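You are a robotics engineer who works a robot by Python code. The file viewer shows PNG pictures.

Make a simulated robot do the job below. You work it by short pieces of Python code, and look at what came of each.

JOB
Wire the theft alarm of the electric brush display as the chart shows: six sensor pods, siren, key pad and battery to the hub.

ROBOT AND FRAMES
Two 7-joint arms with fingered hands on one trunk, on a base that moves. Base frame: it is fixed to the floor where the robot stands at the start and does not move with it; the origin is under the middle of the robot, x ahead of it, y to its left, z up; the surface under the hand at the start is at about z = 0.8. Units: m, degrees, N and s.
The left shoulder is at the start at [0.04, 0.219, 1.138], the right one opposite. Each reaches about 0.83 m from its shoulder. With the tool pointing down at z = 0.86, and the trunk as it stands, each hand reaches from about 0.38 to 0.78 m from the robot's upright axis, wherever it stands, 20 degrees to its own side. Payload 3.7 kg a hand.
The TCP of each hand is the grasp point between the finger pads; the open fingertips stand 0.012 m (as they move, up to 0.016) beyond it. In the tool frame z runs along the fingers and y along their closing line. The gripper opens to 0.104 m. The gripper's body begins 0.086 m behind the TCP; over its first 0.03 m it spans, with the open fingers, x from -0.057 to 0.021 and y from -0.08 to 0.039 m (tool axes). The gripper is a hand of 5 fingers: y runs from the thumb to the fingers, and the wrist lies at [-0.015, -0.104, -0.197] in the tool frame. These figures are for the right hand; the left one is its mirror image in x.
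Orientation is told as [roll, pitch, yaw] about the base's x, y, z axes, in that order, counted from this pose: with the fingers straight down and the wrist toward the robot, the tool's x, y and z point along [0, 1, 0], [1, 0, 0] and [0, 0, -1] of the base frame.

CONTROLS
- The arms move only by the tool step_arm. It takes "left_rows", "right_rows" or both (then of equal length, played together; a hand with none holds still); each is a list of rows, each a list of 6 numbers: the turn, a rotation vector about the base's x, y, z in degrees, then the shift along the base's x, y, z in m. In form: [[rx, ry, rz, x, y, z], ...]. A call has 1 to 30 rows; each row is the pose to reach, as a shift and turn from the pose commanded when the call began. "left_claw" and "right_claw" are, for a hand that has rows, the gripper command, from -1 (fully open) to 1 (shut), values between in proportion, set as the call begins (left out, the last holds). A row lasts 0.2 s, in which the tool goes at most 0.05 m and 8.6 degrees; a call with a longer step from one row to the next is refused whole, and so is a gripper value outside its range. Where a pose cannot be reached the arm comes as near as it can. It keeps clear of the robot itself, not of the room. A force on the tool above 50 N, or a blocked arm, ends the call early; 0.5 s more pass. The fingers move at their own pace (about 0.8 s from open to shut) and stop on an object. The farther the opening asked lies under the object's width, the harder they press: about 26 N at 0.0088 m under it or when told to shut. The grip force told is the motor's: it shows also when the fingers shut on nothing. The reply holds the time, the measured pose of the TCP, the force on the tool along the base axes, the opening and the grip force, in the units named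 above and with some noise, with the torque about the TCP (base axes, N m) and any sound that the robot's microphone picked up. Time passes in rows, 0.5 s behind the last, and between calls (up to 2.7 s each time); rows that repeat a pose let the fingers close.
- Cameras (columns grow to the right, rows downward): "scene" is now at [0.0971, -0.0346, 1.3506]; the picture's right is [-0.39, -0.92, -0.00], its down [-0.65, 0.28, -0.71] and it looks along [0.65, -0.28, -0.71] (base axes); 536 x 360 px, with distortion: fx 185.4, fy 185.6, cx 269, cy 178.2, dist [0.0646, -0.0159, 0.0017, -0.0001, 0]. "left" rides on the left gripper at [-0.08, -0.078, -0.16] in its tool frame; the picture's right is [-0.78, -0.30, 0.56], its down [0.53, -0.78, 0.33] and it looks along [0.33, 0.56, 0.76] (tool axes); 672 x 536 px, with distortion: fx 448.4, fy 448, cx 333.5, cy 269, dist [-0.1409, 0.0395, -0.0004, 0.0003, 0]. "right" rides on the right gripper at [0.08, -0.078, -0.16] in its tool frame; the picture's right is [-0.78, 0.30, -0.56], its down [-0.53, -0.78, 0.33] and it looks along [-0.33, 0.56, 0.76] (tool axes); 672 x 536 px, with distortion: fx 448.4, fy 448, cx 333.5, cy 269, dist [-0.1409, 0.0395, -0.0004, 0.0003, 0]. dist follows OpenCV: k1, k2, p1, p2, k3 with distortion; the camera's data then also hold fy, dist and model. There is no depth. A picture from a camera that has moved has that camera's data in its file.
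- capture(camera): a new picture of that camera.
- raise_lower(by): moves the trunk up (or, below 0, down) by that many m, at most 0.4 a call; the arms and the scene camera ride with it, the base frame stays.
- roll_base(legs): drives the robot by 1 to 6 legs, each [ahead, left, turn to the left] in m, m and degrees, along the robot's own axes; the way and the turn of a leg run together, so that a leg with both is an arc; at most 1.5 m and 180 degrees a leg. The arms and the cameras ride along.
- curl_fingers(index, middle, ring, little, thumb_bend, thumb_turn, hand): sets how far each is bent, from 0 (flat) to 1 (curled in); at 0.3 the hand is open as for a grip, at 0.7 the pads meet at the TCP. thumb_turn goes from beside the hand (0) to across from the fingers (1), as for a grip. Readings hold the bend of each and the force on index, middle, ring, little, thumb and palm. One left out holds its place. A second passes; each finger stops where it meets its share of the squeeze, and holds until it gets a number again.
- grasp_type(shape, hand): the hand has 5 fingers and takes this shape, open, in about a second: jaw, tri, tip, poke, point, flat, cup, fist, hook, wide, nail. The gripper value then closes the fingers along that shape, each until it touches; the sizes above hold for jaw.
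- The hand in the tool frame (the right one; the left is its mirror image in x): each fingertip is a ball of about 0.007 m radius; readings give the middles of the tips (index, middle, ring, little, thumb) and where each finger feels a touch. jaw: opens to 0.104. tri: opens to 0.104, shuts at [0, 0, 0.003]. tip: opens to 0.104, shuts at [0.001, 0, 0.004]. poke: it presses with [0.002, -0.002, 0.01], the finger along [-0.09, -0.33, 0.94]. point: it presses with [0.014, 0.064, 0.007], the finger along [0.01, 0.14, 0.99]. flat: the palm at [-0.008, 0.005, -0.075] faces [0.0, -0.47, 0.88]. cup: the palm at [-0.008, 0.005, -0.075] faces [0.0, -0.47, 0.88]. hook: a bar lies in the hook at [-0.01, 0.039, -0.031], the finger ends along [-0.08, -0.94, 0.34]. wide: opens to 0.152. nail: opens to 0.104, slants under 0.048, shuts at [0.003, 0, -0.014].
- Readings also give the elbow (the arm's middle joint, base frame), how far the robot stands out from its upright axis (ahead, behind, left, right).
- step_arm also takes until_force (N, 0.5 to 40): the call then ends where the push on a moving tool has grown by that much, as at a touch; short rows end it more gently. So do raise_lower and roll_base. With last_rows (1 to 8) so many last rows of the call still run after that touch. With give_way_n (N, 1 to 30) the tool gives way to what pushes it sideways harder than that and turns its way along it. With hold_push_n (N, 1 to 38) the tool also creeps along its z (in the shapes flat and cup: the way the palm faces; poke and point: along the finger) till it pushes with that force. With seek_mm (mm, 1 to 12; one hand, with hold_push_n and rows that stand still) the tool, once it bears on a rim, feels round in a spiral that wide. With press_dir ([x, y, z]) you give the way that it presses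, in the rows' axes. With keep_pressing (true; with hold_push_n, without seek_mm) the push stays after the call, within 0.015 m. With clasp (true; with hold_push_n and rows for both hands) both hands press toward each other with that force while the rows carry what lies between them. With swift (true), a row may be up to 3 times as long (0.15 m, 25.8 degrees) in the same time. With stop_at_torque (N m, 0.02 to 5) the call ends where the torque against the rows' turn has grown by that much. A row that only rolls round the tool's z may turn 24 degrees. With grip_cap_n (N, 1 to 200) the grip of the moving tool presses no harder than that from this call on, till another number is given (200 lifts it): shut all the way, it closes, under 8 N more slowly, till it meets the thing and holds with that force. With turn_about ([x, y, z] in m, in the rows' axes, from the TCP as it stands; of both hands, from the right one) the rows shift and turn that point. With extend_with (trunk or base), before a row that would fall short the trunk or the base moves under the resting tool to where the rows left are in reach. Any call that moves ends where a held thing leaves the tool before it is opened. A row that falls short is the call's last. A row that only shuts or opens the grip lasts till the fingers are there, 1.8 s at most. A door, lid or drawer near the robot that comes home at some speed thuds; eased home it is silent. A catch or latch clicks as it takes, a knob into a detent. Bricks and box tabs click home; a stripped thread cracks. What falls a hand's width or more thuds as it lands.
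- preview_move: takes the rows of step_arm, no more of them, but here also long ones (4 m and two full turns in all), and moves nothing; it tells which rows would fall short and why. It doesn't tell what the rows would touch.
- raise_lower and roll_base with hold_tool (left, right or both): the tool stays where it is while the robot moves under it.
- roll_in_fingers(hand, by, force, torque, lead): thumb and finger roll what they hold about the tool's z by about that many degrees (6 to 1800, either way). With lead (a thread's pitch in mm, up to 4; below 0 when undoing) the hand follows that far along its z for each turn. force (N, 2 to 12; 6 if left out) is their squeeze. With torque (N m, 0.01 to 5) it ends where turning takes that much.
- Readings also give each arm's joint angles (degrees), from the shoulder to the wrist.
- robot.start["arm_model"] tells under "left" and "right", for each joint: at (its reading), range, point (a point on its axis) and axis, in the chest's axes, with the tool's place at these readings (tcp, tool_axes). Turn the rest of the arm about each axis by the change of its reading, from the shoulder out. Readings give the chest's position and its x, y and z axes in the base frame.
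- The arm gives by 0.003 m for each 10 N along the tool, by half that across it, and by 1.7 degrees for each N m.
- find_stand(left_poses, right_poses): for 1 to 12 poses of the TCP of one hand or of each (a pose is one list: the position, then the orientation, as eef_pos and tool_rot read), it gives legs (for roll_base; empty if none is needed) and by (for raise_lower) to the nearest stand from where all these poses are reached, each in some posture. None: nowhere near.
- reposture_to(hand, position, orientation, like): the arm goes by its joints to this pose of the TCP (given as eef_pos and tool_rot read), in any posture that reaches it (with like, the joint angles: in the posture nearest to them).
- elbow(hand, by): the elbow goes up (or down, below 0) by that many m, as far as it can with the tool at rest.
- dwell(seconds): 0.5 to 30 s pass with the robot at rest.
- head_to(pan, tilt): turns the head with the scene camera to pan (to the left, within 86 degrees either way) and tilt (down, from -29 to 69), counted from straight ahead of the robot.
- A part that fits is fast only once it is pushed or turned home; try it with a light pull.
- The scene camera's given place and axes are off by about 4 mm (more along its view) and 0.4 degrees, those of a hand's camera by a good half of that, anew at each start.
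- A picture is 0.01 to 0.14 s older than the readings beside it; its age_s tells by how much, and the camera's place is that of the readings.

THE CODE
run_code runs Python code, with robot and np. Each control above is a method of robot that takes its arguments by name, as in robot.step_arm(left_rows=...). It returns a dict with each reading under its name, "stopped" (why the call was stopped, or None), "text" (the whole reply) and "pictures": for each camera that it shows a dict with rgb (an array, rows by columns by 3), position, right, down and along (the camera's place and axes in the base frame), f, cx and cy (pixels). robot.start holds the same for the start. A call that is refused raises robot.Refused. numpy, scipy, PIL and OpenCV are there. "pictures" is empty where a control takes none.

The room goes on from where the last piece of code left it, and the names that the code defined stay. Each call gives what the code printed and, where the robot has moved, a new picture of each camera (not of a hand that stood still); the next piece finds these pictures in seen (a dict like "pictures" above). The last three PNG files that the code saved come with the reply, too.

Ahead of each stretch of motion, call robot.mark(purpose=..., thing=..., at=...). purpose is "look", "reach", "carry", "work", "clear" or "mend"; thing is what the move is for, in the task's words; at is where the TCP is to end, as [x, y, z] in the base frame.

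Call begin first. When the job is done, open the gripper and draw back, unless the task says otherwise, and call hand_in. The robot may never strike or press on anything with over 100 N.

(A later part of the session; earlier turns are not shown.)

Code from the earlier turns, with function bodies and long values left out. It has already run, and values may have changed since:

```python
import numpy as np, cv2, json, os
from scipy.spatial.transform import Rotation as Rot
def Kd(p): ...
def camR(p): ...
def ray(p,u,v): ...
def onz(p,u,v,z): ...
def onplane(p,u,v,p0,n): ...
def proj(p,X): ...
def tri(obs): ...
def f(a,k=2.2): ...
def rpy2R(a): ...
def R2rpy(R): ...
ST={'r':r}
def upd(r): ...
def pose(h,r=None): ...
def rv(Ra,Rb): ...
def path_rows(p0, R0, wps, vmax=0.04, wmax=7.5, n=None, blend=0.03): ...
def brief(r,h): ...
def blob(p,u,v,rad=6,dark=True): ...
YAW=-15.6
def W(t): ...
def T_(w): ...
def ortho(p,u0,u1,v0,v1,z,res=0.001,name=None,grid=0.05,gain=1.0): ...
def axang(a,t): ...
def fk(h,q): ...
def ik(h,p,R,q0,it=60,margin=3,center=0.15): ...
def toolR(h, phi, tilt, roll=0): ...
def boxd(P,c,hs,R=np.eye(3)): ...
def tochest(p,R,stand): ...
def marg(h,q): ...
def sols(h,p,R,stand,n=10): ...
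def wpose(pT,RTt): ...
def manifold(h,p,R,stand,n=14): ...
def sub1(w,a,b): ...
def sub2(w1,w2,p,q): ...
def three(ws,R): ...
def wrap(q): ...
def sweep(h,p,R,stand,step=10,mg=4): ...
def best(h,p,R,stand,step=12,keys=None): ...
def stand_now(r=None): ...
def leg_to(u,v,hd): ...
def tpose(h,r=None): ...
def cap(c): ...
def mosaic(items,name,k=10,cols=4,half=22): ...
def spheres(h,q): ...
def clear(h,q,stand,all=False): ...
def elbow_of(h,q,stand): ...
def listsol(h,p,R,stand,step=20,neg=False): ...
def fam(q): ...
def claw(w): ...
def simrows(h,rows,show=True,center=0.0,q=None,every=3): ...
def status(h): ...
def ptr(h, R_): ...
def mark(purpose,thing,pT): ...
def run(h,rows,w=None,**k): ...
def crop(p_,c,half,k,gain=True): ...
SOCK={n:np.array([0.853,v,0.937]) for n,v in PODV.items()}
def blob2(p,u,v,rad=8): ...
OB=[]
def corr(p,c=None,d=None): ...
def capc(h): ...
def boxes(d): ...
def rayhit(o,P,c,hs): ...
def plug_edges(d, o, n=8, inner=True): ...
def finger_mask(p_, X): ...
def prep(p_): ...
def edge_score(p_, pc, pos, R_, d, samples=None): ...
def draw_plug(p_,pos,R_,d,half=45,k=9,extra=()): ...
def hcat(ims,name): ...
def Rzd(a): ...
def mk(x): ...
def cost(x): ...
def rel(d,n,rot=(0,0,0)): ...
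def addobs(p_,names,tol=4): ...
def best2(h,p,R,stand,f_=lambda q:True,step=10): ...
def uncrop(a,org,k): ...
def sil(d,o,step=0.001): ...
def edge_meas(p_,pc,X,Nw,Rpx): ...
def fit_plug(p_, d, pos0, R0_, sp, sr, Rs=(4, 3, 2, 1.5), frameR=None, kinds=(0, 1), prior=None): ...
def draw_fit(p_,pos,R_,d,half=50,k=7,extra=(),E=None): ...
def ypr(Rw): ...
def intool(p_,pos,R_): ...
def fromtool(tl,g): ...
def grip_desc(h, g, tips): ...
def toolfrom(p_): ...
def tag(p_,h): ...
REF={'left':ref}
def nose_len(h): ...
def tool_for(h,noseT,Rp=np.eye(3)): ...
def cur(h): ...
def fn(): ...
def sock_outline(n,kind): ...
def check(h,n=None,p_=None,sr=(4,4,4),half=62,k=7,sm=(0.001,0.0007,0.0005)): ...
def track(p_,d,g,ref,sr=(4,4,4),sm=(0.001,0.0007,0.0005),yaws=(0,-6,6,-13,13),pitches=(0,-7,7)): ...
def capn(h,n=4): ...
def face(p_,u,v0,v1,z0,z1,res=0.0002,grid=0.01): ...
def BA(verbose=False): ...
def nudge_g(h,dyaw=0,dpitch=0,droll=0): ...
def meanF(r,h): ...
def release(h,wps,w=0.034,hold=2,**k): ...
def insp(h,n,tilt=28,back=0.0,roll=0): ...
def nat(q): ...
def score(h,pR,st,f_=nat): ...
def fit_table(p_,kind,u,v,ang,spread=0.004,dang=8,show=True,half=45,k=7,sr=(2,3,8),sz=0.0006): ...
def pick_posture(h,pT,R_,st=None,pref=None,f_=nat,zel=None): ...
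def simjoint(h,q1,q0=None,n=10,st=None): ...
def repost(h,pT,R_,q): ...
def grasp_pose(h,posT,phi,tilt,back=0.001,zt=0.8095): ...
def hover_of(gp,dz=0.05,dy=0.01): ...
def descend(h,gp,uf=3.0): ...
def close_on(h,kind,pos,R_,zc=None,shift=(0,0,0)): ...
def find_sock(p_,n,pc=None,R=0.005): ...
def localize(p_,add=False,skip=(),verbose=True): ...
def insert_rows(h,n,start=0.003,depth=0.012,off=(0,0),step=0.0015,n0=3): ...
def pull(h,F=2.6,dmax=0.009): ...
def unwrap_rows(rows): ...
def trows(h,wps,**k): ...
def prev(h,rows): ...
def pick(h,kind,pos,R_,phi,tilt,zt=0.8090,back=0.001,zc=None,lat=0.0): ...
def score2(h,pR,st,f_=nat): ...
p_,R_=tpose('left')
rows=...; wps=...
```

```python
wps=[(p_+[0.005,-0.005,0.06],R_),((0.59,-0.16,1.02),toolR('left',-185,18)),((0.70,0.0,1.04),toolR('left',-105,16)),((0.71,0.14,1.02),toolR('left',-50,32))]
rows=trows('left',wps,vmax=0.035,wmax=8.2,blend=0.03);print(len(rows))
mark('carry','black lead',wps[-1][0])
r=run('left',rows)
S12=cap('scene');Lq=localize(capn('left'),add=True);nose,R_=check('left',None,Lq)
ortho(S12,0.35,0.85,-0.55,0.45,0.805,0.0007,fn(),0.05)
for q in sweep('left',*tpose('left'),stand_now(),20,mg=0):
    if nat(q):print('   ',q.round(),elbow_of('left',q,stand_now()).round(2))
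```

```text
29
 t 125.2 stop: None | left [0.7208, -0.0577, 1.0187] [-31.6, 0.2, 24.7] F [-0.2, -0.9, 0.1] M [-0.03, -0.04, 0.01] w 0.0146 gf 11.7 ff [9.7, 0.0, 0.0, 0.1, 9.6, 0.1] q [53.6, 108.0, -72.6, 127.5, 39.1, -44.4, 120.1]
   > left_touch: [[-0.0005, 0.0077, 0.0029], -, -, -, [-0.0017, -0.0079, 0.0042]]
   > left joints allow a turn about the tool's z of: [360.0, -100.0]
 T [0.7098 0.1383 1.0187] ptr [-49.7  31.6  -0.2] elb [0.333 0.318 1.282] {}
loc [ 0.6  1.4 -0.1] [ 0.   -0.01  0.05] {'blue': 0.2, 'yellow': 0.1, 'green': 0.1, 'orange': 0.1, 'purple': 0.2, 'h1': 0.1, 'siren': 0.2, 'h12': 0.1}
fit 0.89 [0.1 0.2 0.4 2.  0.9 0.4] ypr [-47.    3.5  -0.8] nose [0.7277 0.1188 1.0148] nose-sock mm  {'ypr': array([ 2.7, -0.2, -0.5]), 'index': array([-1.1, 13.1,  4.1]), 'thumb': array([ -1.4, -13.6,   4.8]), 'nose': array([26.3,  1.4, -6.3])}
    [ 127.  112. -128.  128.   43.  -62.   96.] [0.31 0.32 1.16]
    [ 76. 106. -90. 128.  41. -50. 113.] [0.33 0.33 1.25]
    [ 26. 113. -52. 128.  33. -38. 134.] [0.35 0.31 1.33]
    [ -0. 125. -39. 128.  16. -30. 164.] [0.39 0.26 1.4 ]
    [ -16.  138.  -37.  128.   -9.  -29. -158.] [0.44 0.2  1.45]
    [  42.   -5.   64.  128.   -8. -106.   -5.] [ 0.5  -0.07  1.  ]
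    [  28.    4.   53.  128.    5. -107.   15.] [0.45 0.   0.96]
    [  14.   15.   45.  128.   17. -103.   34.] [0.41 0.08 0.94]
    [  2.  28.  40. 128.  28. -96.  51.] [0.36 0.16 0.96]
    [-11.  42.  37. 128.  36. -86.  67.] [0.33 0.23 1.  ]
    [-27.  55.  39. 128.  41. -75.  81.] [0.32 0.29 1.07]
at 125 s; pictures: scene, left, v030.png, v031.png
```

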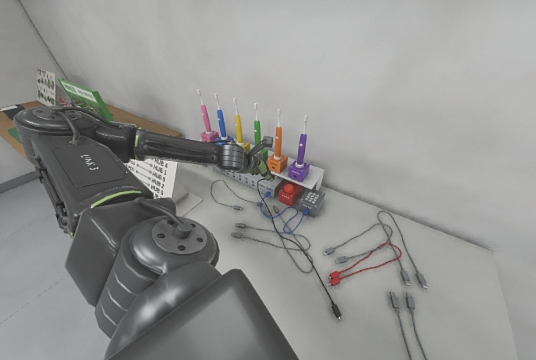

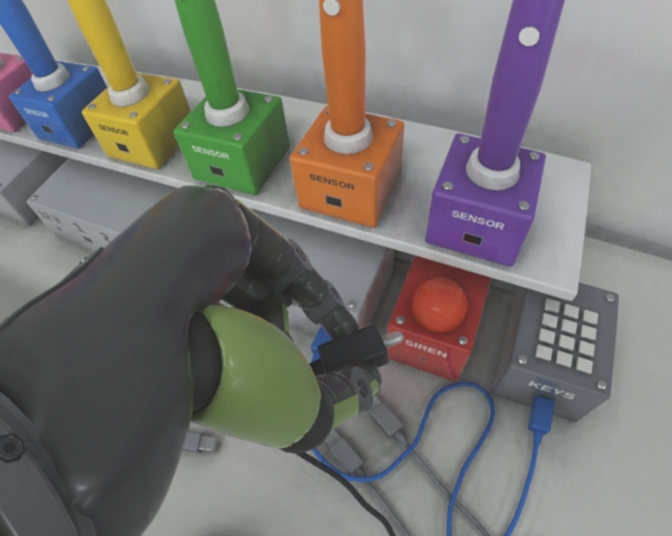

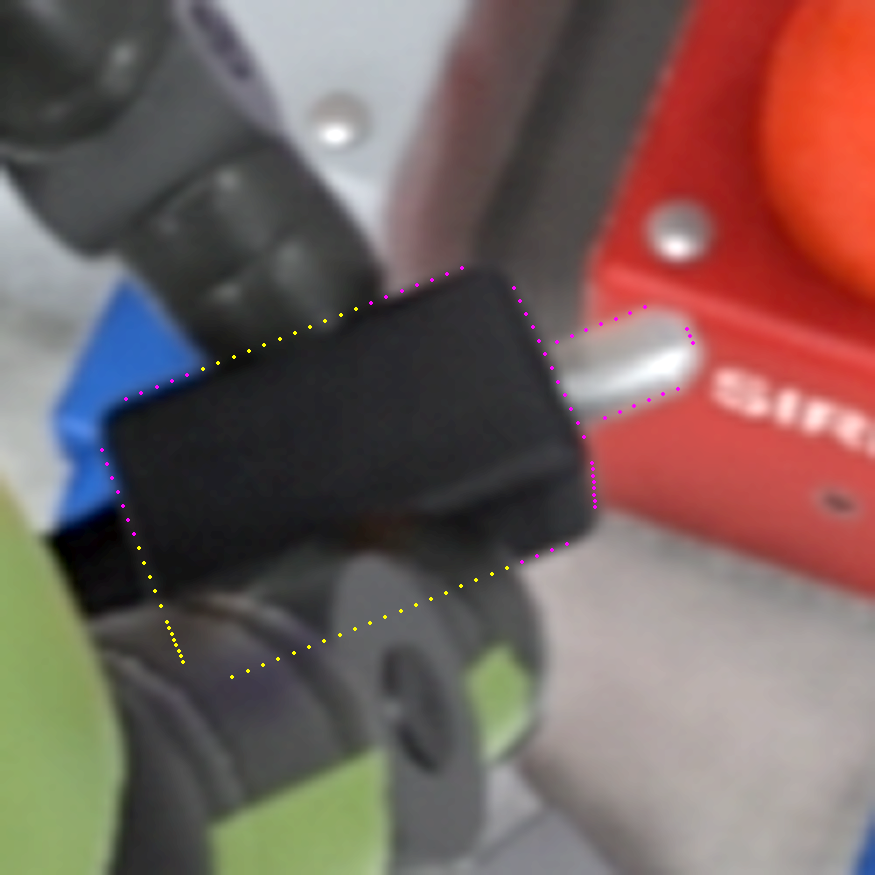

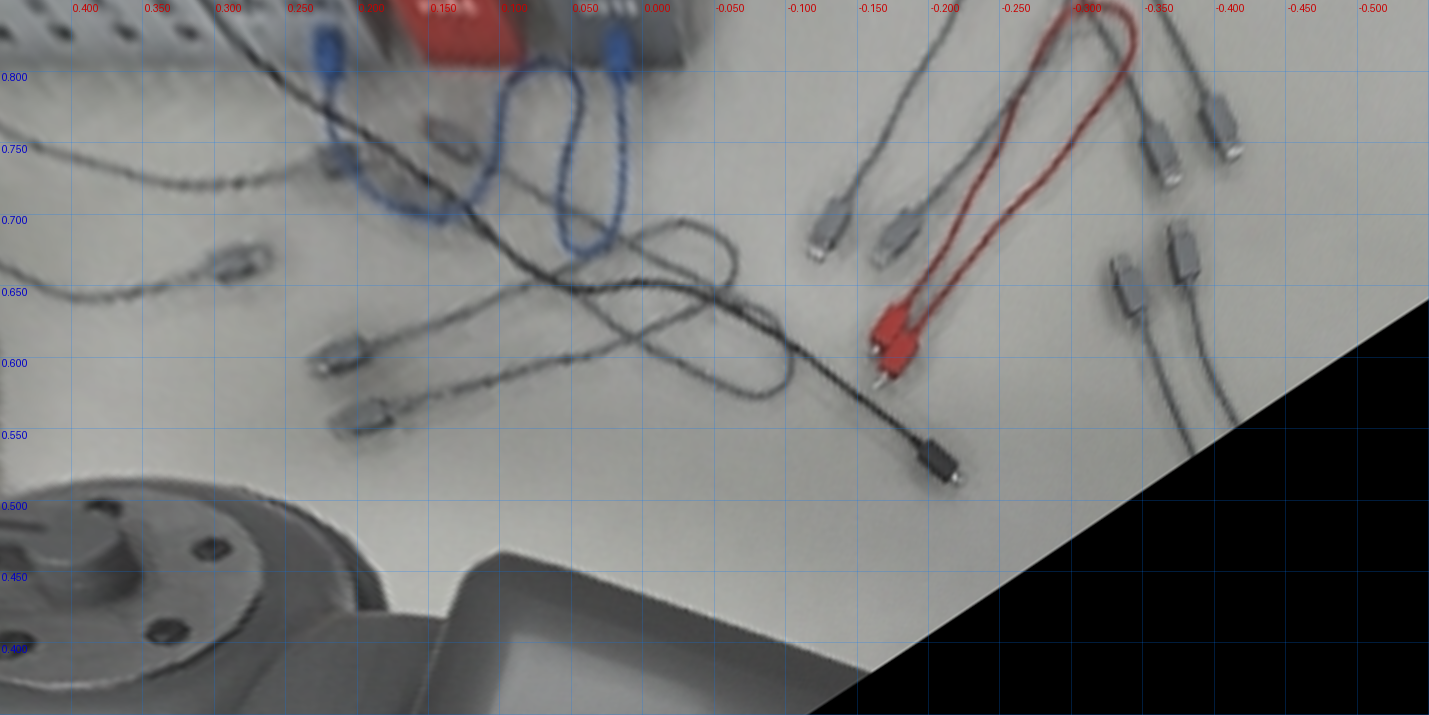

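```python
wps=[((0.56,0.20,1.13),toolR('left',-55,36)),((0.46,0.39,1.17),toolR('left',-50,40))]
rows=trows('left',wps,vmax=0.03,blend=0.03);print(len(rows));q,wst=simrows('left',rows,every=2);print(prev('left',rows[:30]))
for q in sweep('left',*wps[-1],stand_now(),20,mg=0):
    if q[5]<0:print('   ',q.round(),elbow_of('left',q,stand_now()).round(2))
```

```text
16
0 [0.704 0.141 1.023] [ 54. 109. -72. 128.  40. -44. 120.] 0.0 elb [0.33 0.33 1.28] {}
2 [0.665 0.157 1.052] [ 54. 121. -73. 134.  45. -36. 116.] 0.0 elb [0.27 0.32 1.32] {}
4 [0.62  0.176 1.085] [ 51. 136. -72. 137.  56. -23. 107.] 0.0 elb [0.21 0.29 1.37] {}
6 [0.576 0.196 1.118] [ 75. 145. -77. 137.  88. -35.  67.] 0.0 elb [0.13 0.28 1.3 ] {}
8 [0.542 0.238 1.137] [121. 145. -79. 132.  89. -78.  51.] 0.0 elb [0.15 0.27 1.1 ] {}
10 [0.515 0.289 1.148] [130. 145. -74. 123.  90. -90.  42.] 0.0 elb [0.17 0.26 1.07] {}
12 [0.488 0.34  1.158] [129. 144. -68. 112.  92. -94.  34.] 0.0 elb [0.17 0.27 1.08] {}
14 [0.464 0.385 1.168] [127. 143. -63. 102.  93. -97.  27.] 0.0 elb [0.17 0.27 1.09] {}
15 [0.461 0.392 1.169] [126. 142. -62. 100.  93. -97.  26.] 0.0 elb [0.17 0.28 1.09] {}
every row is in reach
    [ -40.   43.  120.  100.   84. -110.   26.] [0.22 0.28 1.07]
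    [ 140.  137.  -60.  100.   84. -110.   26.] [0.22 0.28 1.07]
    [-57.  36. 117. 100.  96. -94.  26.] [0.15 0.27 1.1 ]
    [123. 144. -63. 100.  96. -94.  26.] [0.16 0.27 1.1 ]
    [  -3.  145. -116.  100. -108.  -79.  -77.] [0.36 0.2  1.48]
    [160.  42.  61. 100. -95. -95. -80.] [0.43 0.21 1.45]
    [ -20.  138. -119.  100.  -95.  -95.  -80.] [0.43 0.21 1.45]
    [ 142.   49.   60.  100.  -83. -111.  -80.] [0.48 0.22 1.39]
    [ -38.  131. -120.  100.  -83. -111.  -80.] [0.48 0.22 1.39]
at 125 s; pictures: scene
```

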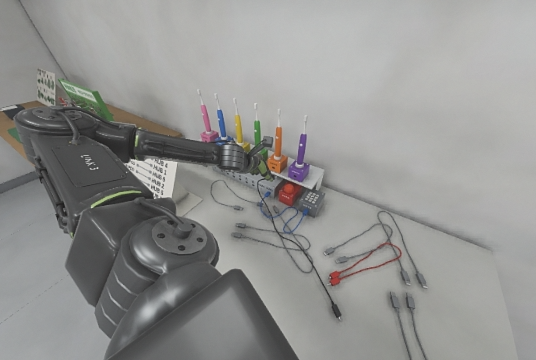

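```python
q0=np.array(ST['r']['left_joint angles'])
r=upd(robot.elbow(hand='left',by=-0.30));brief(r,'left');status('left')
rows=trows('left',[((0.72,0.15,1.02),toolR('left',0,42))],vmax=0.03);q,wst=simrows('left',rows,every=3);print(prev('left',rows))
```

```text
t 128.7 stop: None | left [0.7211, -0.058, 1.0192] [-31.6, 0.1, 24.7] F [-1.1, -0.7, 0.5] M [0.0, 0.01, 0.01] w 0.0145 gf 11.8 ff [9.6, 0.0, 0.0, 0.1, 9.6, 0.0] q [168.4, 139.2, -141.7, 127.3, 35.9, -85.9, 65.6]
   > left_touch: [[-0.0007, 0.0091, 0.0025], -, -, -, [-0.0006, -0.0072, 0.0024]]
   > left hand out of reach, approached as far as the arm can: row 1
 T [0.7101 0.1381 1.0192] ptr [-49.7  31.6  -0.1] elb [0.331 0.225 1.005] {}
0 [0.711 0.139 1.019] [ 168.  138. -143.  128.   34.  -86.   69.] 0.0 elb [0.33 0.23 1.  ] {}
2 [0.713 0.142 1.019] [ 168.  141. -145.  131.   24.  -88.   79.] 0.015 elb [0.32 0.22 0.99] {}
3 [0.715 0.144 1.019] [ 168.  144. -145.  133.   19.  -89.   84.] 0.0301 elb [0.32 0.21 0.99] {}
4 [0.716 0.145 1.019] [ 168.  145. -145.  134.   15.  -91.   88.] 0.0466 elb [0.32 0.21 0.98] {}
5 [0.718 0.147 1.019] [ 168.  145. -145.  134.   12.  -92.   93.] 0.0656 elb [0.32 0.21 0.98] {}
6 [0.72  0.149 1.019] [ 168.  145. -145.  135.    9.  -94.   97.] 0.0851 elb [0.32 0.21 0.98] {}
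7 [0.721 0.151 1.019] [ 168.  145. -145.  135.    7.  -95.  101.] 0.0993 elb [0.32 0.21 0.98] {}
8 [0.721 0.151 1.019] [ 168.  145. -145.  135.    7.  -96.  102.] 0.104 elb [0.32 0.21 0.98] {}
every row is in reach
at 129 s; pictures: scene
```

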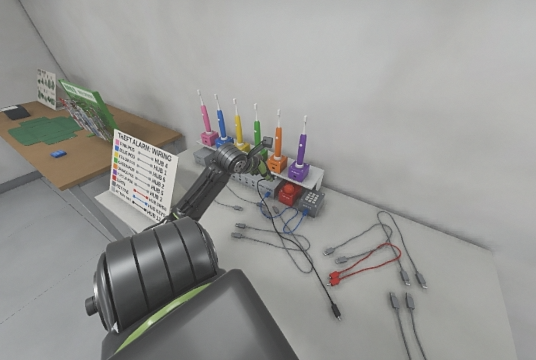

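```python
for tp,ph,ti in[((0.70,0.15,1.04),0,42),((0.68,0.14,1.05),-30,40)]:
    q1=pick_posture('left',np.array(tp),toolR('left',ph,ti),f_=lambda q:nat(q) and q[6]>0 and q[1]<90,zel=1.0);print(tp,q1.round());simjoint('left',q1)
```

```text
(0.7, 0.15, 1.04) [ 18.  -1.  29. 134. -38. -97.  68.]
  0.0 [0.708 0.14  1.02 ] [-50.  32.  -0.] [0.33 0.23 1.  ] (0.144, 'table')
  0.1 [0.699 0.261 1.109] [-41.  20.  19.] [0.31 0.29 1.08] (0.184, 'chart')
  0.2 [0.706 0.289 1.235] [-41.  12.  40.] [0.33 0.32 1.16] (0.196, 'br_orange')
  0.3 [0.727 0.233 1.348] [-48.   7.  58.] [0.38 0.32 1.22] (0.213, 'chart')
  0.4 [0.744 0.132 1.419] [-57.   7.  70.] [0.44 0.29 1.26] (0.21, 'chart')
  0.5 [0.745 0.034 1.449] [-50.  26.  76.] [0.51 0.25 1.25] (0.213, 'chart')
  0.6 [ 0.74  -0.024  1.451] [-30.  57.  71.] [0.55 0.19 1.21] (0.227, 'chart')
  0.7 [ 0.748 -0.029  1.423] [-23.  69.  56.] [0.57 0.13 1.14] (0.24, 'br_purple')
  0.8 [0.768 0.012 1.348] [-21.  69.  36.] [0.55 0.07 1.06] (0.199, 'table')
  0.9 [0.768 0.079 1.213] [-14.  60.  15.] [0.49 0.02 0.99] (0.126, 'table')
  1.0 [0.7  0.15 1.04] [-0. 42. -0.] [ 0.4  -0.02  0.94] (0.077, 'table')
(0.68, 0.14, 1.05) [-15.  40.  37. 140.  22. -94.  91.]
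  0.0 [0.708 0.14  1.02 ] [-50.  32.  -0.] [0.33 0.23 1.  ] (0.144, 'table')
  0.1 [0.679 0.246 1.067] [-40.  22.  10.] [0.29 0.28 1.06] (0.166, 'chart')
  0.2 [0.674 0.287 1.144] [-39.  15.  23.] [0.29 0.32 1.14] (0.188, 'chart')
  0.3 [0.694 0.265 1.214] [-45.  10.  34.] [0.31 0.33 1.2 ] (0.203, 'br_orange')
  0.4 [0.724 0.199 1.253] [-54.   7.  40.] [0.36 0.32 1.24] (0.186, 'br_orange')
  0.5 [0.746 0.118 1.258] [-63.   8.  42.] [0.41 0.31 1.24] (0.168, 'br_purple')
  0.6 [0.753 0.048 1.239] [-66.  15.  39.] [0.45 0.29 1.21] (0.164, 'br_purple')
  0.7 [0.75  0.01  1.207] [-64.  26.  32.] [0.47 0.26 1.16] (0.161, 'chart')
  0.8 [0.742 0.012 1.165] [-56.  35.  21.] [0.45 0.25 1.09] (0.164, 'chart')
  0.9 [0.724 0.057 1.111] [-45.  41.  10.] [0.4  0.24 1.03] (0.174, 'table')
  1.0 [0.68 0.14 1.05] [-30.  40.  -0.] [0.31 0.23 1.  ] (0.145, 'table')
at 129 s; pictures: none, as the robot has not moved
```

```python
mark('mend','black lead, arm posture',tpose('left')[0])
r=upd(robot.elbow(hand='left',by=0.21));brief(r,'left');status('left')
lg=leg_to(0.10,-0.05,-19);print(lg)
r=upd(robot.roll_base(legs=[lg],hold_tool='left'));brief(r,'left');status('left');print(stand_now())
for q in sweep('left',*tpose('left'),stand_now(),20,mg=0):
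    if nat(q):print('   ',q.round(),elbow_of('left',q,stand_now()).round(2))
```

```text
t 130.9 stop: None | left [0.7209, -0.0575, 1.0189] [-31.6, 0.2, 24.6] F [0.1, 0.0, 0.2] M [0.0, -0.05, -0.01] w 0.0141 gf 11.4 ff [9.5, 0.0, 0.0, 0.0, 9.5, 0.0] q [103.5, 108.6, -111.5, 127.4, 42.9, -54.9, 103.9]
   > left_touch: [[-0.0007, 0.0091, 0.0031], -, -, -, [-0.0013, -0.0074, 0.002]]
 T [0.7098 0.1385 1.0189] ptr [-49.8  31.6  -0.2] elb [0.315 0.329 1.202] {}
[-0.11934016976857183, 0.1025568849411055, -0.09999999999999432]
 t 134.9 stop: None | left [0.7249, -0.0572, 1.0191] [-31.7, 0.2, 24.2] F [0.2, -0.4, 0.1] M [-0.03, 0.03, -0.01] w 0.0141 gf 12.1 ff [9.4, 0.0, 0.0, 0.0, 9.5, 0.1] q [100.2, 75.7, -111.9, 118.4, 38.5, -65.1, 128.7]
   > left_touch: [[-0.0017, 0.0088, 0.0028], -, -, -, [-0.0009, -0.0062, 0.0024]]
 T [0.7136 0.1398 1.0191] ptr [-50.2  31.7  -0.2] elb [0.404 0.405 1.24 ] {}
(np.float64(0.10400801624682963), np.float64(-0.04156119050748211), -19.199999999999996, np.float64(1.2307999999999997))
    [ 48.  73. -52. 118.  35. -74. 116.] [0.4  0.41 1.17]
    [ 107.   74. -121.  118.   39.  -64.  131.] [0.41 0.4  1.25]
    [ 40. -18.  42. 118. -23. -89.  15.] [0.38 0.   1.01]
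    [ 31.  -5.  29. 118. -13. -95.  32.] [0.37 0.08 0.97]
    [ 24.  10.  18. 118.  -2. -97.  49.] [0.37 0.17 0.95]
    [ 20.  26.   7. 118.  10. -96.  67.] [0.37 0.25 0.97]
    [ 20.  43.  -4. 118.  20. -91.  84.] [0.38 0.32 1.02]
    [ 25.  59. -19. 118.  29. -84. 100.] [0.38 0.38 1.08]
at 135 s; pictures: scene, right, left
```

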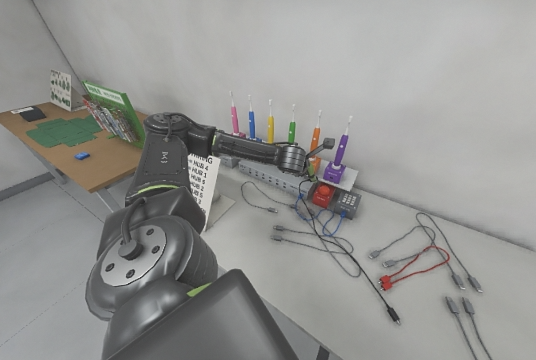

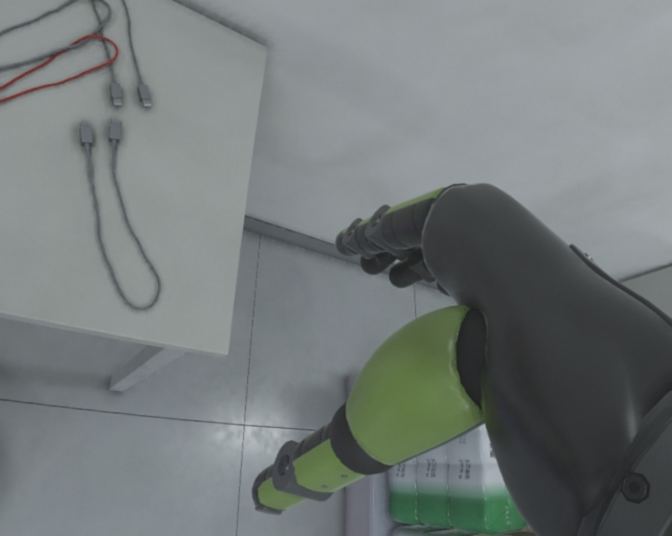

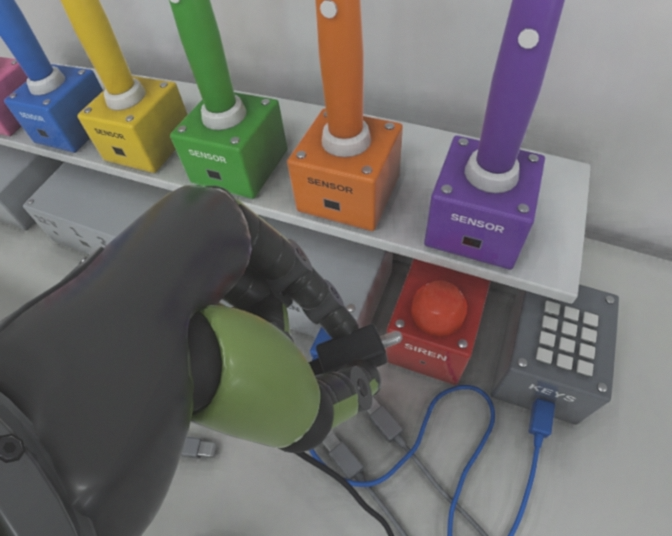

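```python
r=upd(robot.elbow(hand='left',by=-0.28));brief(r,'left');status('left')
mark('carry','black lead',(0.50,0.37,1.02))
rows=trows('left',[((0.68,0.19,1.02),toolR('left',-5,42))],vmax=0.03);q,wst=simrows('left',rows,every=4);t=prev('left',rows);print(t)
if t.startswith('every') and q[1]<80:
    r=run('left',rows)
    st=stand_now();hp=tpose('left')[0];off=hp[:2]-np.array(st[:2]);print(off)
    def legs_via(pts):
        keep=ST['r'];out=[];tmp=dict(keep);ST['r']=tmp
        for u_,v_,hd in pts:
            out.append(leg_to(u_,v_,hd));g=W((u_,v_,0));tmp['robot x, y, heading']=[g[0],g[1],hd+YAW]
        ST['r']=keep;return out
    lg=legs_via([(0.50-off[0],0.23-off[1],st[2]),(0.50-off[0],0.365-off[1],st[2])]);print(lg)
    r=upd(robot.roll_base(legs=lg));brief(r,'left');status('left');print(stand_now())
    S13=cap('scene');ortho(S13,0.35,0.85,-0.45,0.55,0.805,0.0007,fn(),0.05)
```

```text
t 138.2 stop: None | left [0.7246, -0.0572, 1.0194] [-31.6, 0.2, 24.2] F [-0.9, 0.5, -0.4] M [-0.02, 0.01, 0.0] w 0.0137 gf 11.8 ff [9.7, 0.0, 0.0, 0.0, 9.7, 0.0] q [18.8, 34.8, 3.1, 118.4, 15.4, -93.9, 75.9]
   > left_touch: [[-0.0014, 0.0087, 0.0044], -, -, -, [-0.001, -0.0071, 0.001]]
   > left hand out of reach, approached as far as the arm can: row 1
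 T [0.7133 0.1398 1.0194] ptr [-50.2  31.6  -0.2] elb [0.371 0.291 0.992] {}
0 [0.712 0.142 1.019] [ 19.  34.   2. 118.  14. -94.  77.] 0.0 elb [0.37 0.29 0.99] {}
4 [0.695 0.169 1.02 ] [  17.   29.   -1.  123.   -8. -104.   95.] 0.0 elb [0.36 0.26 0.97] {}
8 [0.682 0.19  1.021] [  19.   24.   -5.  122.  -24. -112.  106.] 0.0 elb [0.36 0.24 0.96] {}
every row is in reach
 t 141.4 stop: None | left [0.7075, 0.0003, 1.0218] [-42.0, -0.4, 69.4] F [0.2, -0.9, 0.2] M [-0.01, 0.0, 0.0] w 0.0143 gf 11.2 ff [8.8, 0.0, 0.0, 0.0, 8.9, 0.1] q [17.9, 21.7, -2.3, 122.8, -27.1, -111.0, 102.9]
   > left_touch: [[-0.0011, 0.0096, 0.0027], -, -, -, [-0.0012, -0.007, 0.0033]]
   > left joints allow a turn about the tool's z of: [130.0, -240.0]
 T [0.6814 0.1905 1.0218] ptr [-5.  42.   0.4] elb [0.356 0.223 0.959] {}
[0.5776 0.2327]
[[-0.18554116947975094, -0.028403343108504727, 0.0], [-0.04439699730970872, 0.12749080998205992, 0.0]]
 t 144.4 stop: None | left [0.5765, 0.2141, 1.0199] [-41.9, 0.0, 69.3] F [0.7, -0.9, -0.2] M [0.03, 0.01, 0.0] w 0.014 gf 11.8 ff [9.0, 0.0, 0.0, 0.0, 9.0, 0.0] q [17.8, 21.6, -2.0, 122.9, -26.8, -110.8, 103.0]
   > left_touch: [[-0.0004, 0.0087, 0.0031], -, -, -, [-0.0007, -0.008, 0.0036]]
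 T [0.4977 0.3612 1.0199] ptr [-5.1 41.9  0. ] elb [0.175 0.395 0.957] {}
(np.float64(-0.078967094905025), np.float64(0.13036655216067033), -19.5, np.float64(1.2314999999999998))
at 144 s; pictures: scene, right, left, v032.png
```

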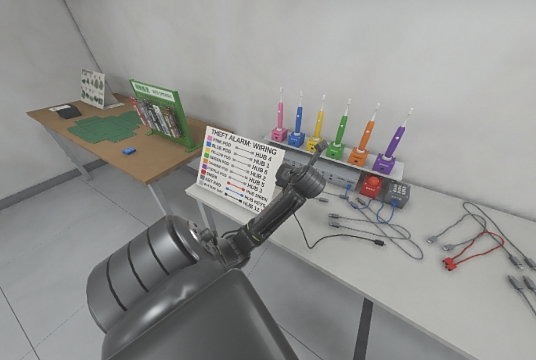

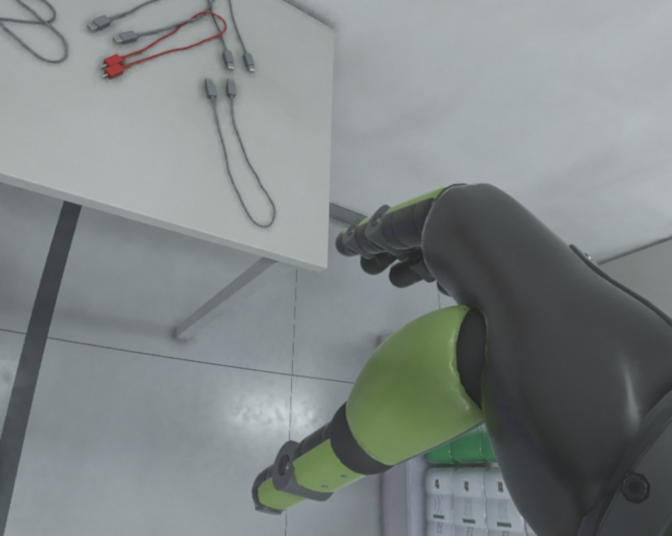

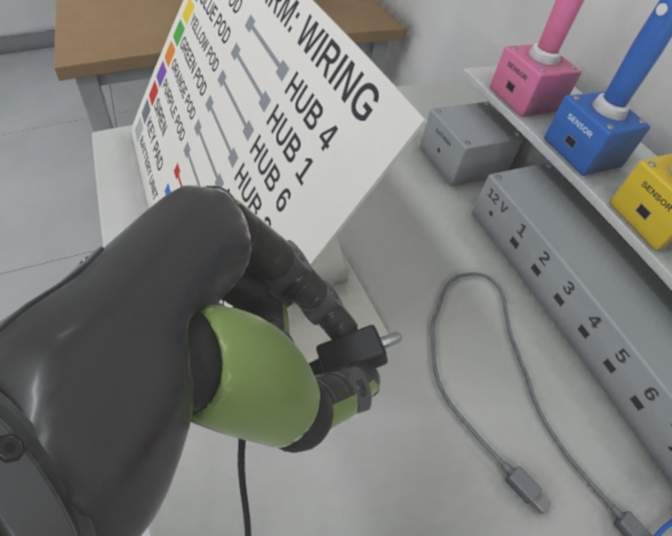

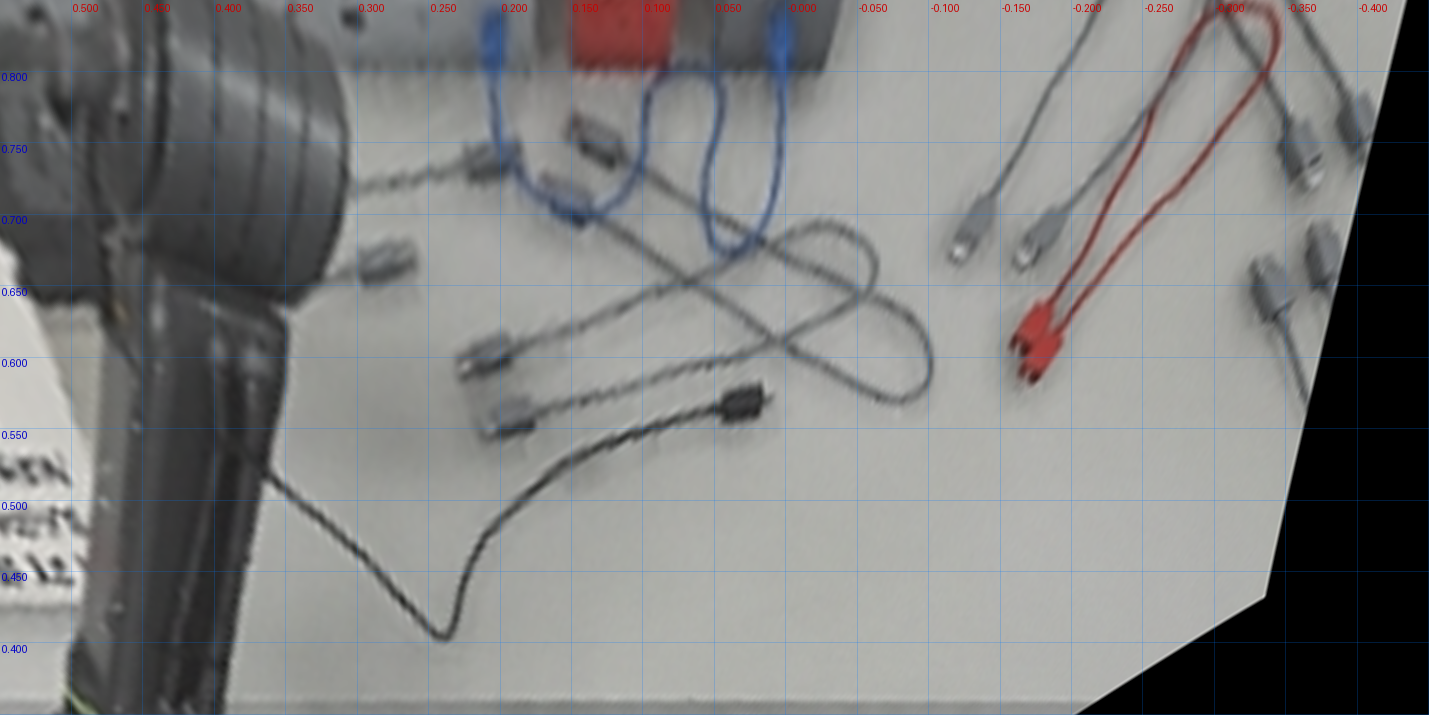

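```python
Lq=localize(capn('left'),add=True);print(find_sock(Lq,'bat',R=0.008))
rows=trows('left',[((0.50,0.365,1.16),toolR('left',-12,56))],vmax=0.025);q,wst=simrows('left',rows,every=4);t=prev('left',rows);print(t)
if t.startswith('every'):
    mark('carry','black lead',(0.50,0.365,1.16))
    r=run('left',rows)
    S13=cap('scene');ortho(S13,0.35,0.85,-0.45,0.55,0.805,0.0007,fn(),0.05)
```

```text
loc [ 0.2  0.2 -0.2] [0.03 0.   0.  ] {'pink': 0.1, 'blue': 0.1, 'yellow': 0.1, 'h1': 0.1, 'h2': 0.2, 'h3': 0.1, 'h4': 0.0, 'h5': 0.1, 'h6': 0.2, 'h12': 0.1}
(array([438.3012, 149.6795]), np.float32(28.08985), (np.float64(0.006697538198749837), np.float64(-0.0013930450097273128)))
0 [0.498 0.361 1.026] [  18.   22.   -2.  123.  -27. -111.  103.] 0.0 elb [0.18 0.4  0.96] {}
4 [0.499 0.364 1.113] [  25.   24.    1.  131.  -23. -113.   97.] 0.0 elb [0.21 0.4  0.98] {}
7 [0.499 0.365 1.16 ] [  30.   23.    4.  133.  -22. -113.   92.] 0.0 elb [0.23 0.39 0.99] {}
every row is in reach
 t 146.4 stop: None | left [0.5785, 0.2157, 1.1601] [-55.9, -0.4, 62.5] F [0.4, 0.0, -0.3] M [-0.01, 0.01, -0.01] w 0.014 gf 11.7 ff [9.0, 0.0, 0.0, 0.0, 9.0, 0.1] q [31.6, 13.2, 9.5, 133.2, -29.3, -108.3, 80.7]
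   > left_touch: [[-0.0009, 0.0073, 0.0029], -, -, -, [-0.0007, -0.0079, 0.0031]]
   > left joints allow a turn about the tool's z of: [120.0, -260.0]
 T [0.4992 0.3633 1.1601] ptr [-11.9  55.9   0.4] elb [0.223 0.333 0.98 ] {}
at 147 s; pictures: scene, left, v033.png
```

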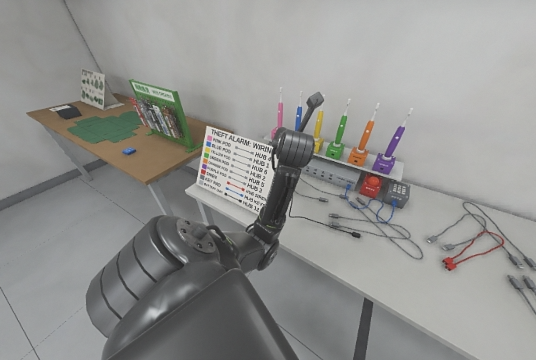

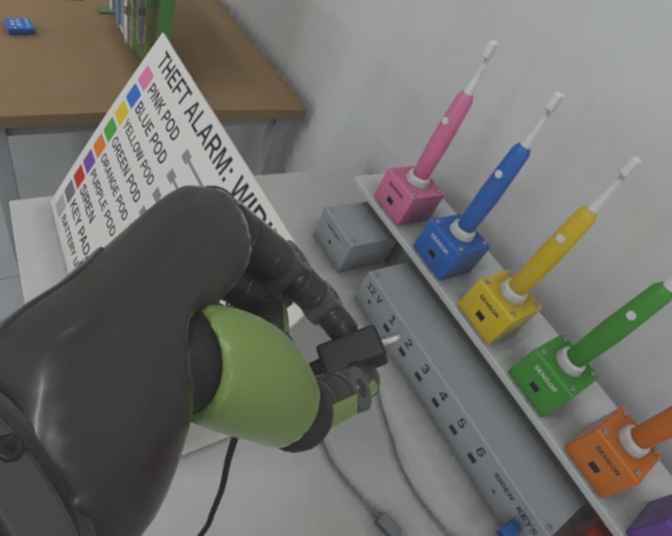

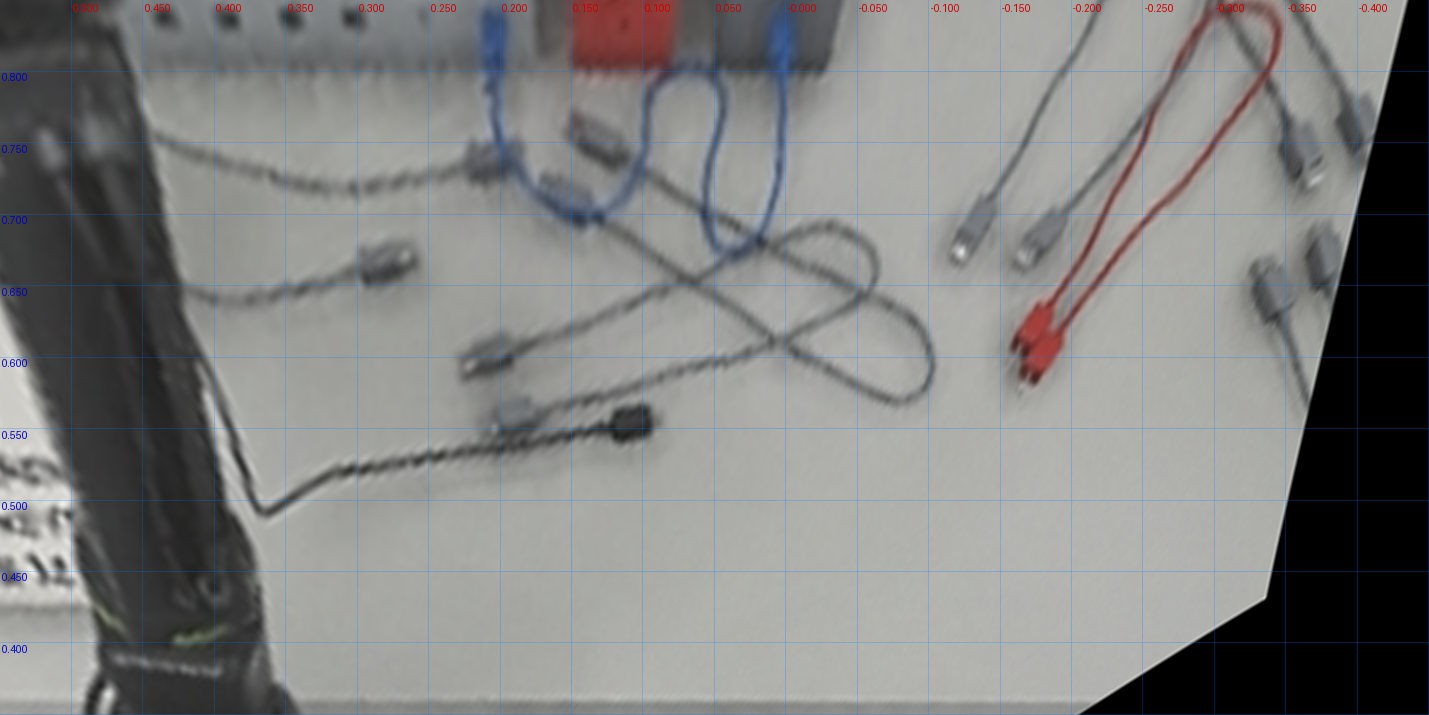

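```python
SOCK['bat']=np.array([0.8006,0.678,0.8285]);OB.append((dict(Lq,**Lq['raw']),'bat',find_sock(Lq,'bat')[0]))
Lq=localize(capn('left'),add=True,skip=['h1','h2']);BA();print(SOCK['bat'],SOCK['h12'])
mark('carry','black lead',(0.78,0.21,1.16))
r=upd(robot.roll_base(legs=[leg_to(0.175,0.025,-24)]));brief(r,'left');status('left');print(stand_now())
nose,R_=check('left',None,localize(capn('left')))
def Rroll(a):return Rot.from_euler('x',a,degrees=True).as_matrix()
for roll in(0,15,25):
    pre=tool_for('left',SOCK['h12']-[0.010,0,0],Rroll(roll));print(roll,pre[0],ptr('left',pre[1]))
    wps=[((0.75,0.38,1.0),toolR('left',0,38,roll*0.7)),(pre[0]+[-0.012,-0.02,0.04],pre[1]),pre]
    rows=trows('left',wps,vmax=0.03,blend=0.03);q,wst=simrows('left',rows,show=False);print(len(rows),q.round(),wst,elbow_of('left',q,stand_now()).round(2),clear('left',q,stand_now(),True),prev('left',rows))
```

```text
loc [ 0.3 -0.8 -0.8] [-0.02  0.05 -0.12] {'pink': 0.2, 'blue': 0.2, 'yellow': 0.2, 'green': 0.1, 'orange': 0.2, 'h3': 0.1, 'h4': 0.1, 'h5': 0.0, 'h6': 0.1, 'hs': 0.1, 'h12': 0.0, 'bat': 0.4}
left [-0.3  0.4  2.6] [ 0.02 -0.15  0.02] sd [0.4 0.4 0.7] [0.04 0.04 0.05]
right [-0.1  1.1  2. ] [-0.19  0.01 -0.04] sd [1.8 1.9 3.2] [0.17 0.16 0.18]
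cost 38.9 uh,zh,up,zp,slope [ 0.8016  0.8287  0.8565  0.9357 -0.0031] [0.0004 0.0006 0.0004 0.0006 0.001 ]
{'Tc': 0.8868, 'bat': 0.677, 'blue': 0.5424, 'green': 0.3225, 'h1': 0.5033, 'h12': 0.5522, 'h2': 0.4613, 'h3': 0.4194, 'h4': 0.3773, 'h5': 0.3353, 'h6': 0.2933, 'hk': 0.1993, 'hs': 0.2452, 'keys': 0.0072, 'orange': 0.2124, 'pink': 0.6523, 'purple': 0.1024, 'siren': 0.1122, 'yellow': 0.4324} [0.8027 0.0072 0.8286] [0.8022 0.1122 0.8287]
[0.8004 0.677  0.8287] [0.801  0.5522 0.8286]
 t 150.2 stop: None | left [0.7987, 0.0003, 1.1595] [-55.9, -0.1, 58.3] F [0.8, 0.1, -0.6] M [0.0, -0.02, 0.01] w 0.0128 gf 12.2 ff [9.4, 0.0, 0.0, 0.0, 9.4, 0.0] q [31.8, 13.1, 9.6, 133.1, -29.3, -108.5, 80.8]
   > left_touch: [[-0.0011, 0.0095, 0.003], -, -, -, [0.0004, -0.007, 0.0034]]
 T [0.7692 0.2151 1.1595] ptr [-16.1  55.9   0.1] elb [0.489 0.206 0.982] {}
(np.float64(0.1737466362696619), np.float64(0.022139475715965036), -23.799999999999997, np.float64(1.2315999999999998))
loc [ 0.5 -0.1 -0.2] [-0.03 -0.02 -0.06] {'pink': 0.2, 'hs': 0.1}
fit 0.85 [0.1 0.2 0.4 2.1 1.2 0.5] ypr [-14.9  25.9  -0.1] nose [0.7937 0.2086 1.1651] nose-sock mm  {'ypr': array([ 1.1, -2. ,  0.4]), 'index': array([ 0.4, 11.8,  4.4]), 'thumb': array([ -1.4, -12.8,   4.1]), 'nose': array([25.4,  1.3, -7.8])}
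0 [0.7654 0.5514 0.8355] [-1.0854 30.0542 -0.3154]
18 [  3.  26.  46.  82. -10. -64.  80.] (-0.014, 'chart') [0.39 0.34 0.95] {'chart': -0.014, 'row': 0.04} every row is in reach
15 [0.7654 0.5497 0.835 ] [-1.122  29.7638 14.6818]
18 [ -2.  26.  36.  82. -26. -60.  94.] (0.005, 'chart') [0.37 0.34 0.95] {'chart': 0.005, 'table': 0.049, 'row': 0.04} every row is in reach
25 [0.7654 0.5486 0.8345] [-1.1945 29.5494 24.6798]
18 [ -3.  27.  28.  80. -38. -61. 105.] (0.016, 'chart') [0.36 0.35 0.95] {'chart': 0.016, 'table': 0.042, 'row': 0.04} every row is in reach
at 151 s; pictures: scene, right, left, v034.png
```

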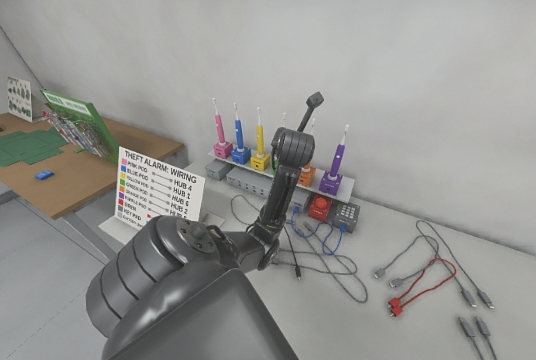

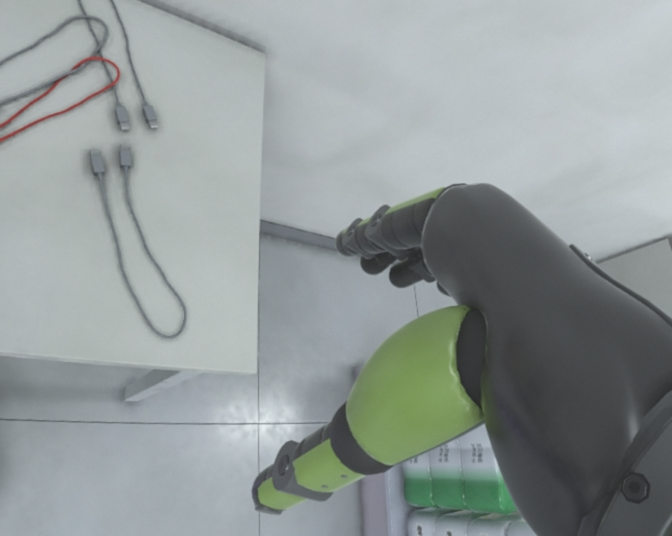

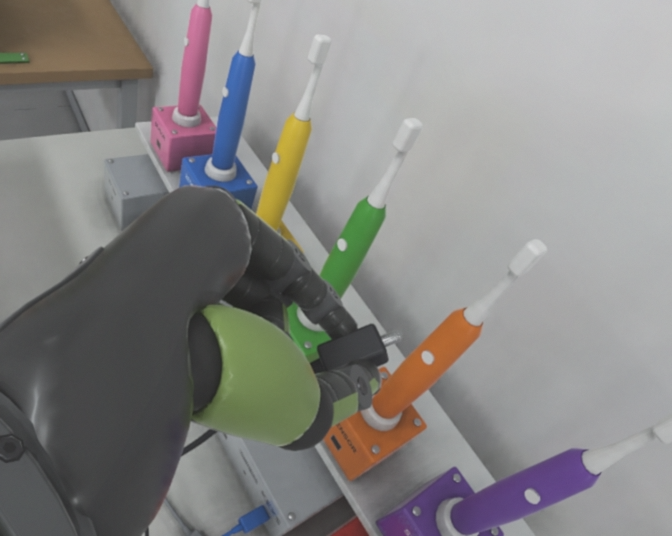

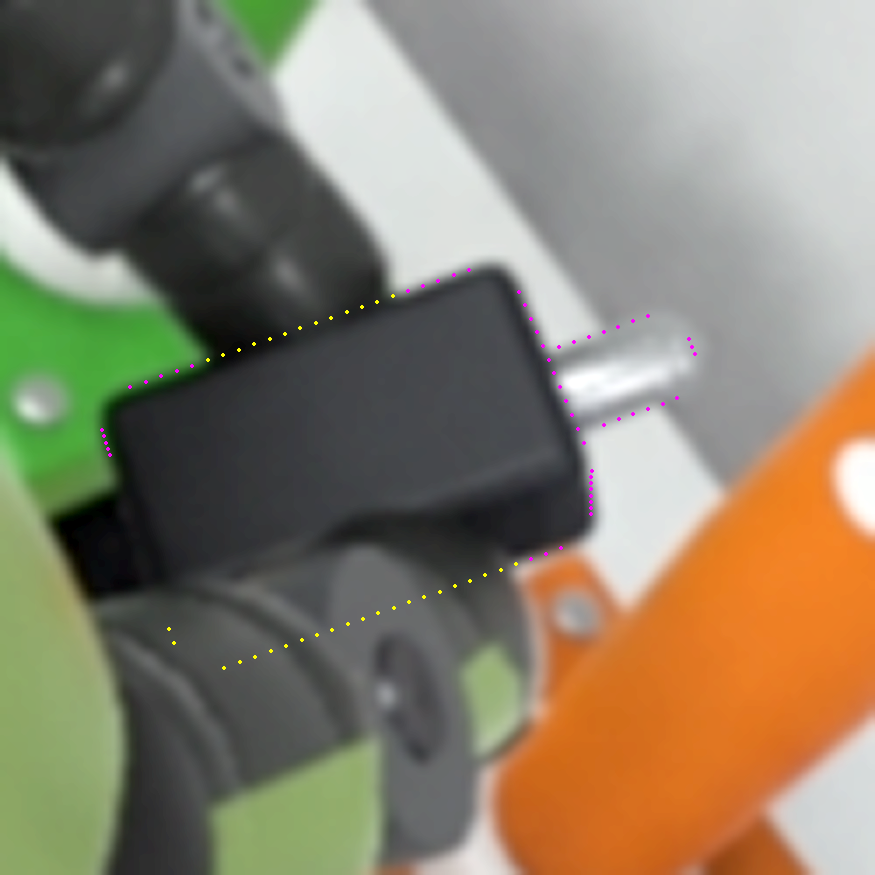

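```python
def iktrack(h,q,wps,st=None,n=8):
    st=st or stand_now();pp,RR,_,_=fk(h,q);Rb=Rzd(st[2]);p0=Rb@pp+[st[0],st[1],st[3]];R0_=Rb@RR;worst=(1,'')
    for p1,R1 in wps:
        w=rv(R0_,R1)
        for t in np.linspace(0,1,n+1)[1:]:
            q,e=ik(h,*tochest(p0+(np.array(p1)-p0)*t,Rot.from_rotvec(w*t,degrees=True).as_matrix()@R0_,st),q,it=12,center=0,margin=2);worst=min(worst,clear(h,q,st))
        p0,R0_=np.array(p1),R1
    return q,worst
pre=tool_for('left',SOCK['h12']-[0.010,0,0],Rroll(22));st=stand_now()
for q in sweep('left',*pre,st,8,mg=0):
    if q[5]<10 and -30<q[0]<60 and 20<q[2]<100:print(q.round(),elbow_of('left',q,st).round(2),clear('left',q,st,True))
```

```text
[ 46.   1.  96.  81. -41. -16.  25.] [0.52 0.14 1.01] {'table': 0.045, 'row': 0.041}
[ 41.   1.  89.  81. -48. -20.  38.] [0.5  0.15 0.99] {'table': 0.045, 'row': 0.041}
[ 36.   1.  83.  81. -51. -24.  47.] [0.48 0.16 0.98] {'table': 0.045, 'row': 0.041}
[ 31.   2.  77.  81. -52. -28.  55.] [0.46 0.17 0.96] {'table': 0.045, 'row': 0.041}
[ 26.   3.  71.  81. -52. -32.  62.] [0.45 0.18 0.95] {'table': 0.045, 'row': 0.041}
[ 21.   5.  65.  81. -51. -36.  68.] [0.43 0.2  0.94] {'table': 0.045, 'row': 0.041}
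[ 17.   8.  59.  81. -49. -41.  73.] [0.41 0.22 0.94] {'table': 0.045, 'row': 0.041}
[ 13.  10.  54.  81. -47. -45.  79.] [0.4  0.24 0.93] {'table': 0.045, 'row': 0.041}
[  9.  13.  48.  81. -45. -48.  84.] [0.39 0.27 0.93] {'chart': 0.048, 'table': 0.045, 'row': 0.041}
[  5.  17.  43.  81. -42. -52.  89.] [0.38 0.29 0.93] {'chart': 0.04, 'table': 0.045, 'row': 0.041}
[  1.  21.  38.  81. -39. -56.  94.] [0.37 0.31 0.94] {'chart': 0.03, 'table': 0.045, 'row': 0.041}
[ -2.  25.  33.  81. -36. -59.  99.] [0.36 0.34 0.95] {'chart': 0.018, 'table': 0.045, 'row': 0.041}
[ -5.  29.  28.  81. -33. -62. 104.] [0.36 0.36 0.96] {'chart': 0.008, 'table': 0.045, 'row': 0.041}
[ -7.  34.  23.  81. -29. -65. 109.] [0.36 0.38 0.97] {'chart': -0.003, 'table': 0.045, 'row': 0.041}
at 151 s; pictures: none, as the robot has not moved
```

```python
def posture_near(h,pR,q3,st=None,f_=nat):
    qs=[q for q in sweep(h,*pR,st or stand_now(),3,mg=0) if q[5]<10 and -30<q[0]<90 and q[1]<90];return min(qs,key=lambda q:abs(q[2]-q3))
qf=posture_near('left',pre,56);mid=(np.array([0.745,0.43,0.925]),toolR('left',0,34,18))
qm,w_=iktrack('left',qf,[mid]);print(qf.round(),qm.round(),w_);simjoint('left',qm)
```

```text
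[ 15.   9.  57.  81. -48. -43.  76.] [ 17.  -7.  49. 110. -49. -58.  67.] (0.044, 'row')
  0.0 [0.768 0.217 1.161] [-16.  56.  -0.] [0.49 0.2  0.98] (0.12, 'table')
  0.1 [0.778 0.238 1.149] [-13.  56.   0.] [0.48 0.2  0.97] (0.114, 'table')
  0.2 [0.786 0.261 1.134] [-10.  55.   1.] [0.47 0.19 0.97] (0.108, 'table')
  0.3 [0.791 0.284 1.116] [-8. 54.  3.] [0.46 0.19 0.96] (0.102, 'table')
  0.4 [0.794 0.307 1.095] [-5. 52.  4.] [0.45 0.18 0.96] (0.096, 'table')
  0.5 [0.794 0.331 1.071] [-3. 50.  6.] [0.44 0.17 0.95] (0.091, 'table')
  0.6 [0.79  0.353 1.045] [-2. 47.  8.] [0.43 0.17 0.95] (0.087, 'table')
  0.7 [0.784 0.374 1.017] [-0. 45. 10.] [0.42 0.16 0.94] (0.082, 'table')
  0.8 [0.774 0.395 0.988] [ 0. 41. 13.] [0.41 0.16 0.94] (0.079, 'table')
  0.9 [0.761 0.413 0.957] [ 1. 38. 15.] [0.4  0.15 0.94] (0.076, 'table')
  1.0 [0.745 0.43  0.925] [-0. 34. 18.] [0.39 0.15 0.93] (0.073, 'table')
at 151 s; pictures: none, as the robot has not moved
```

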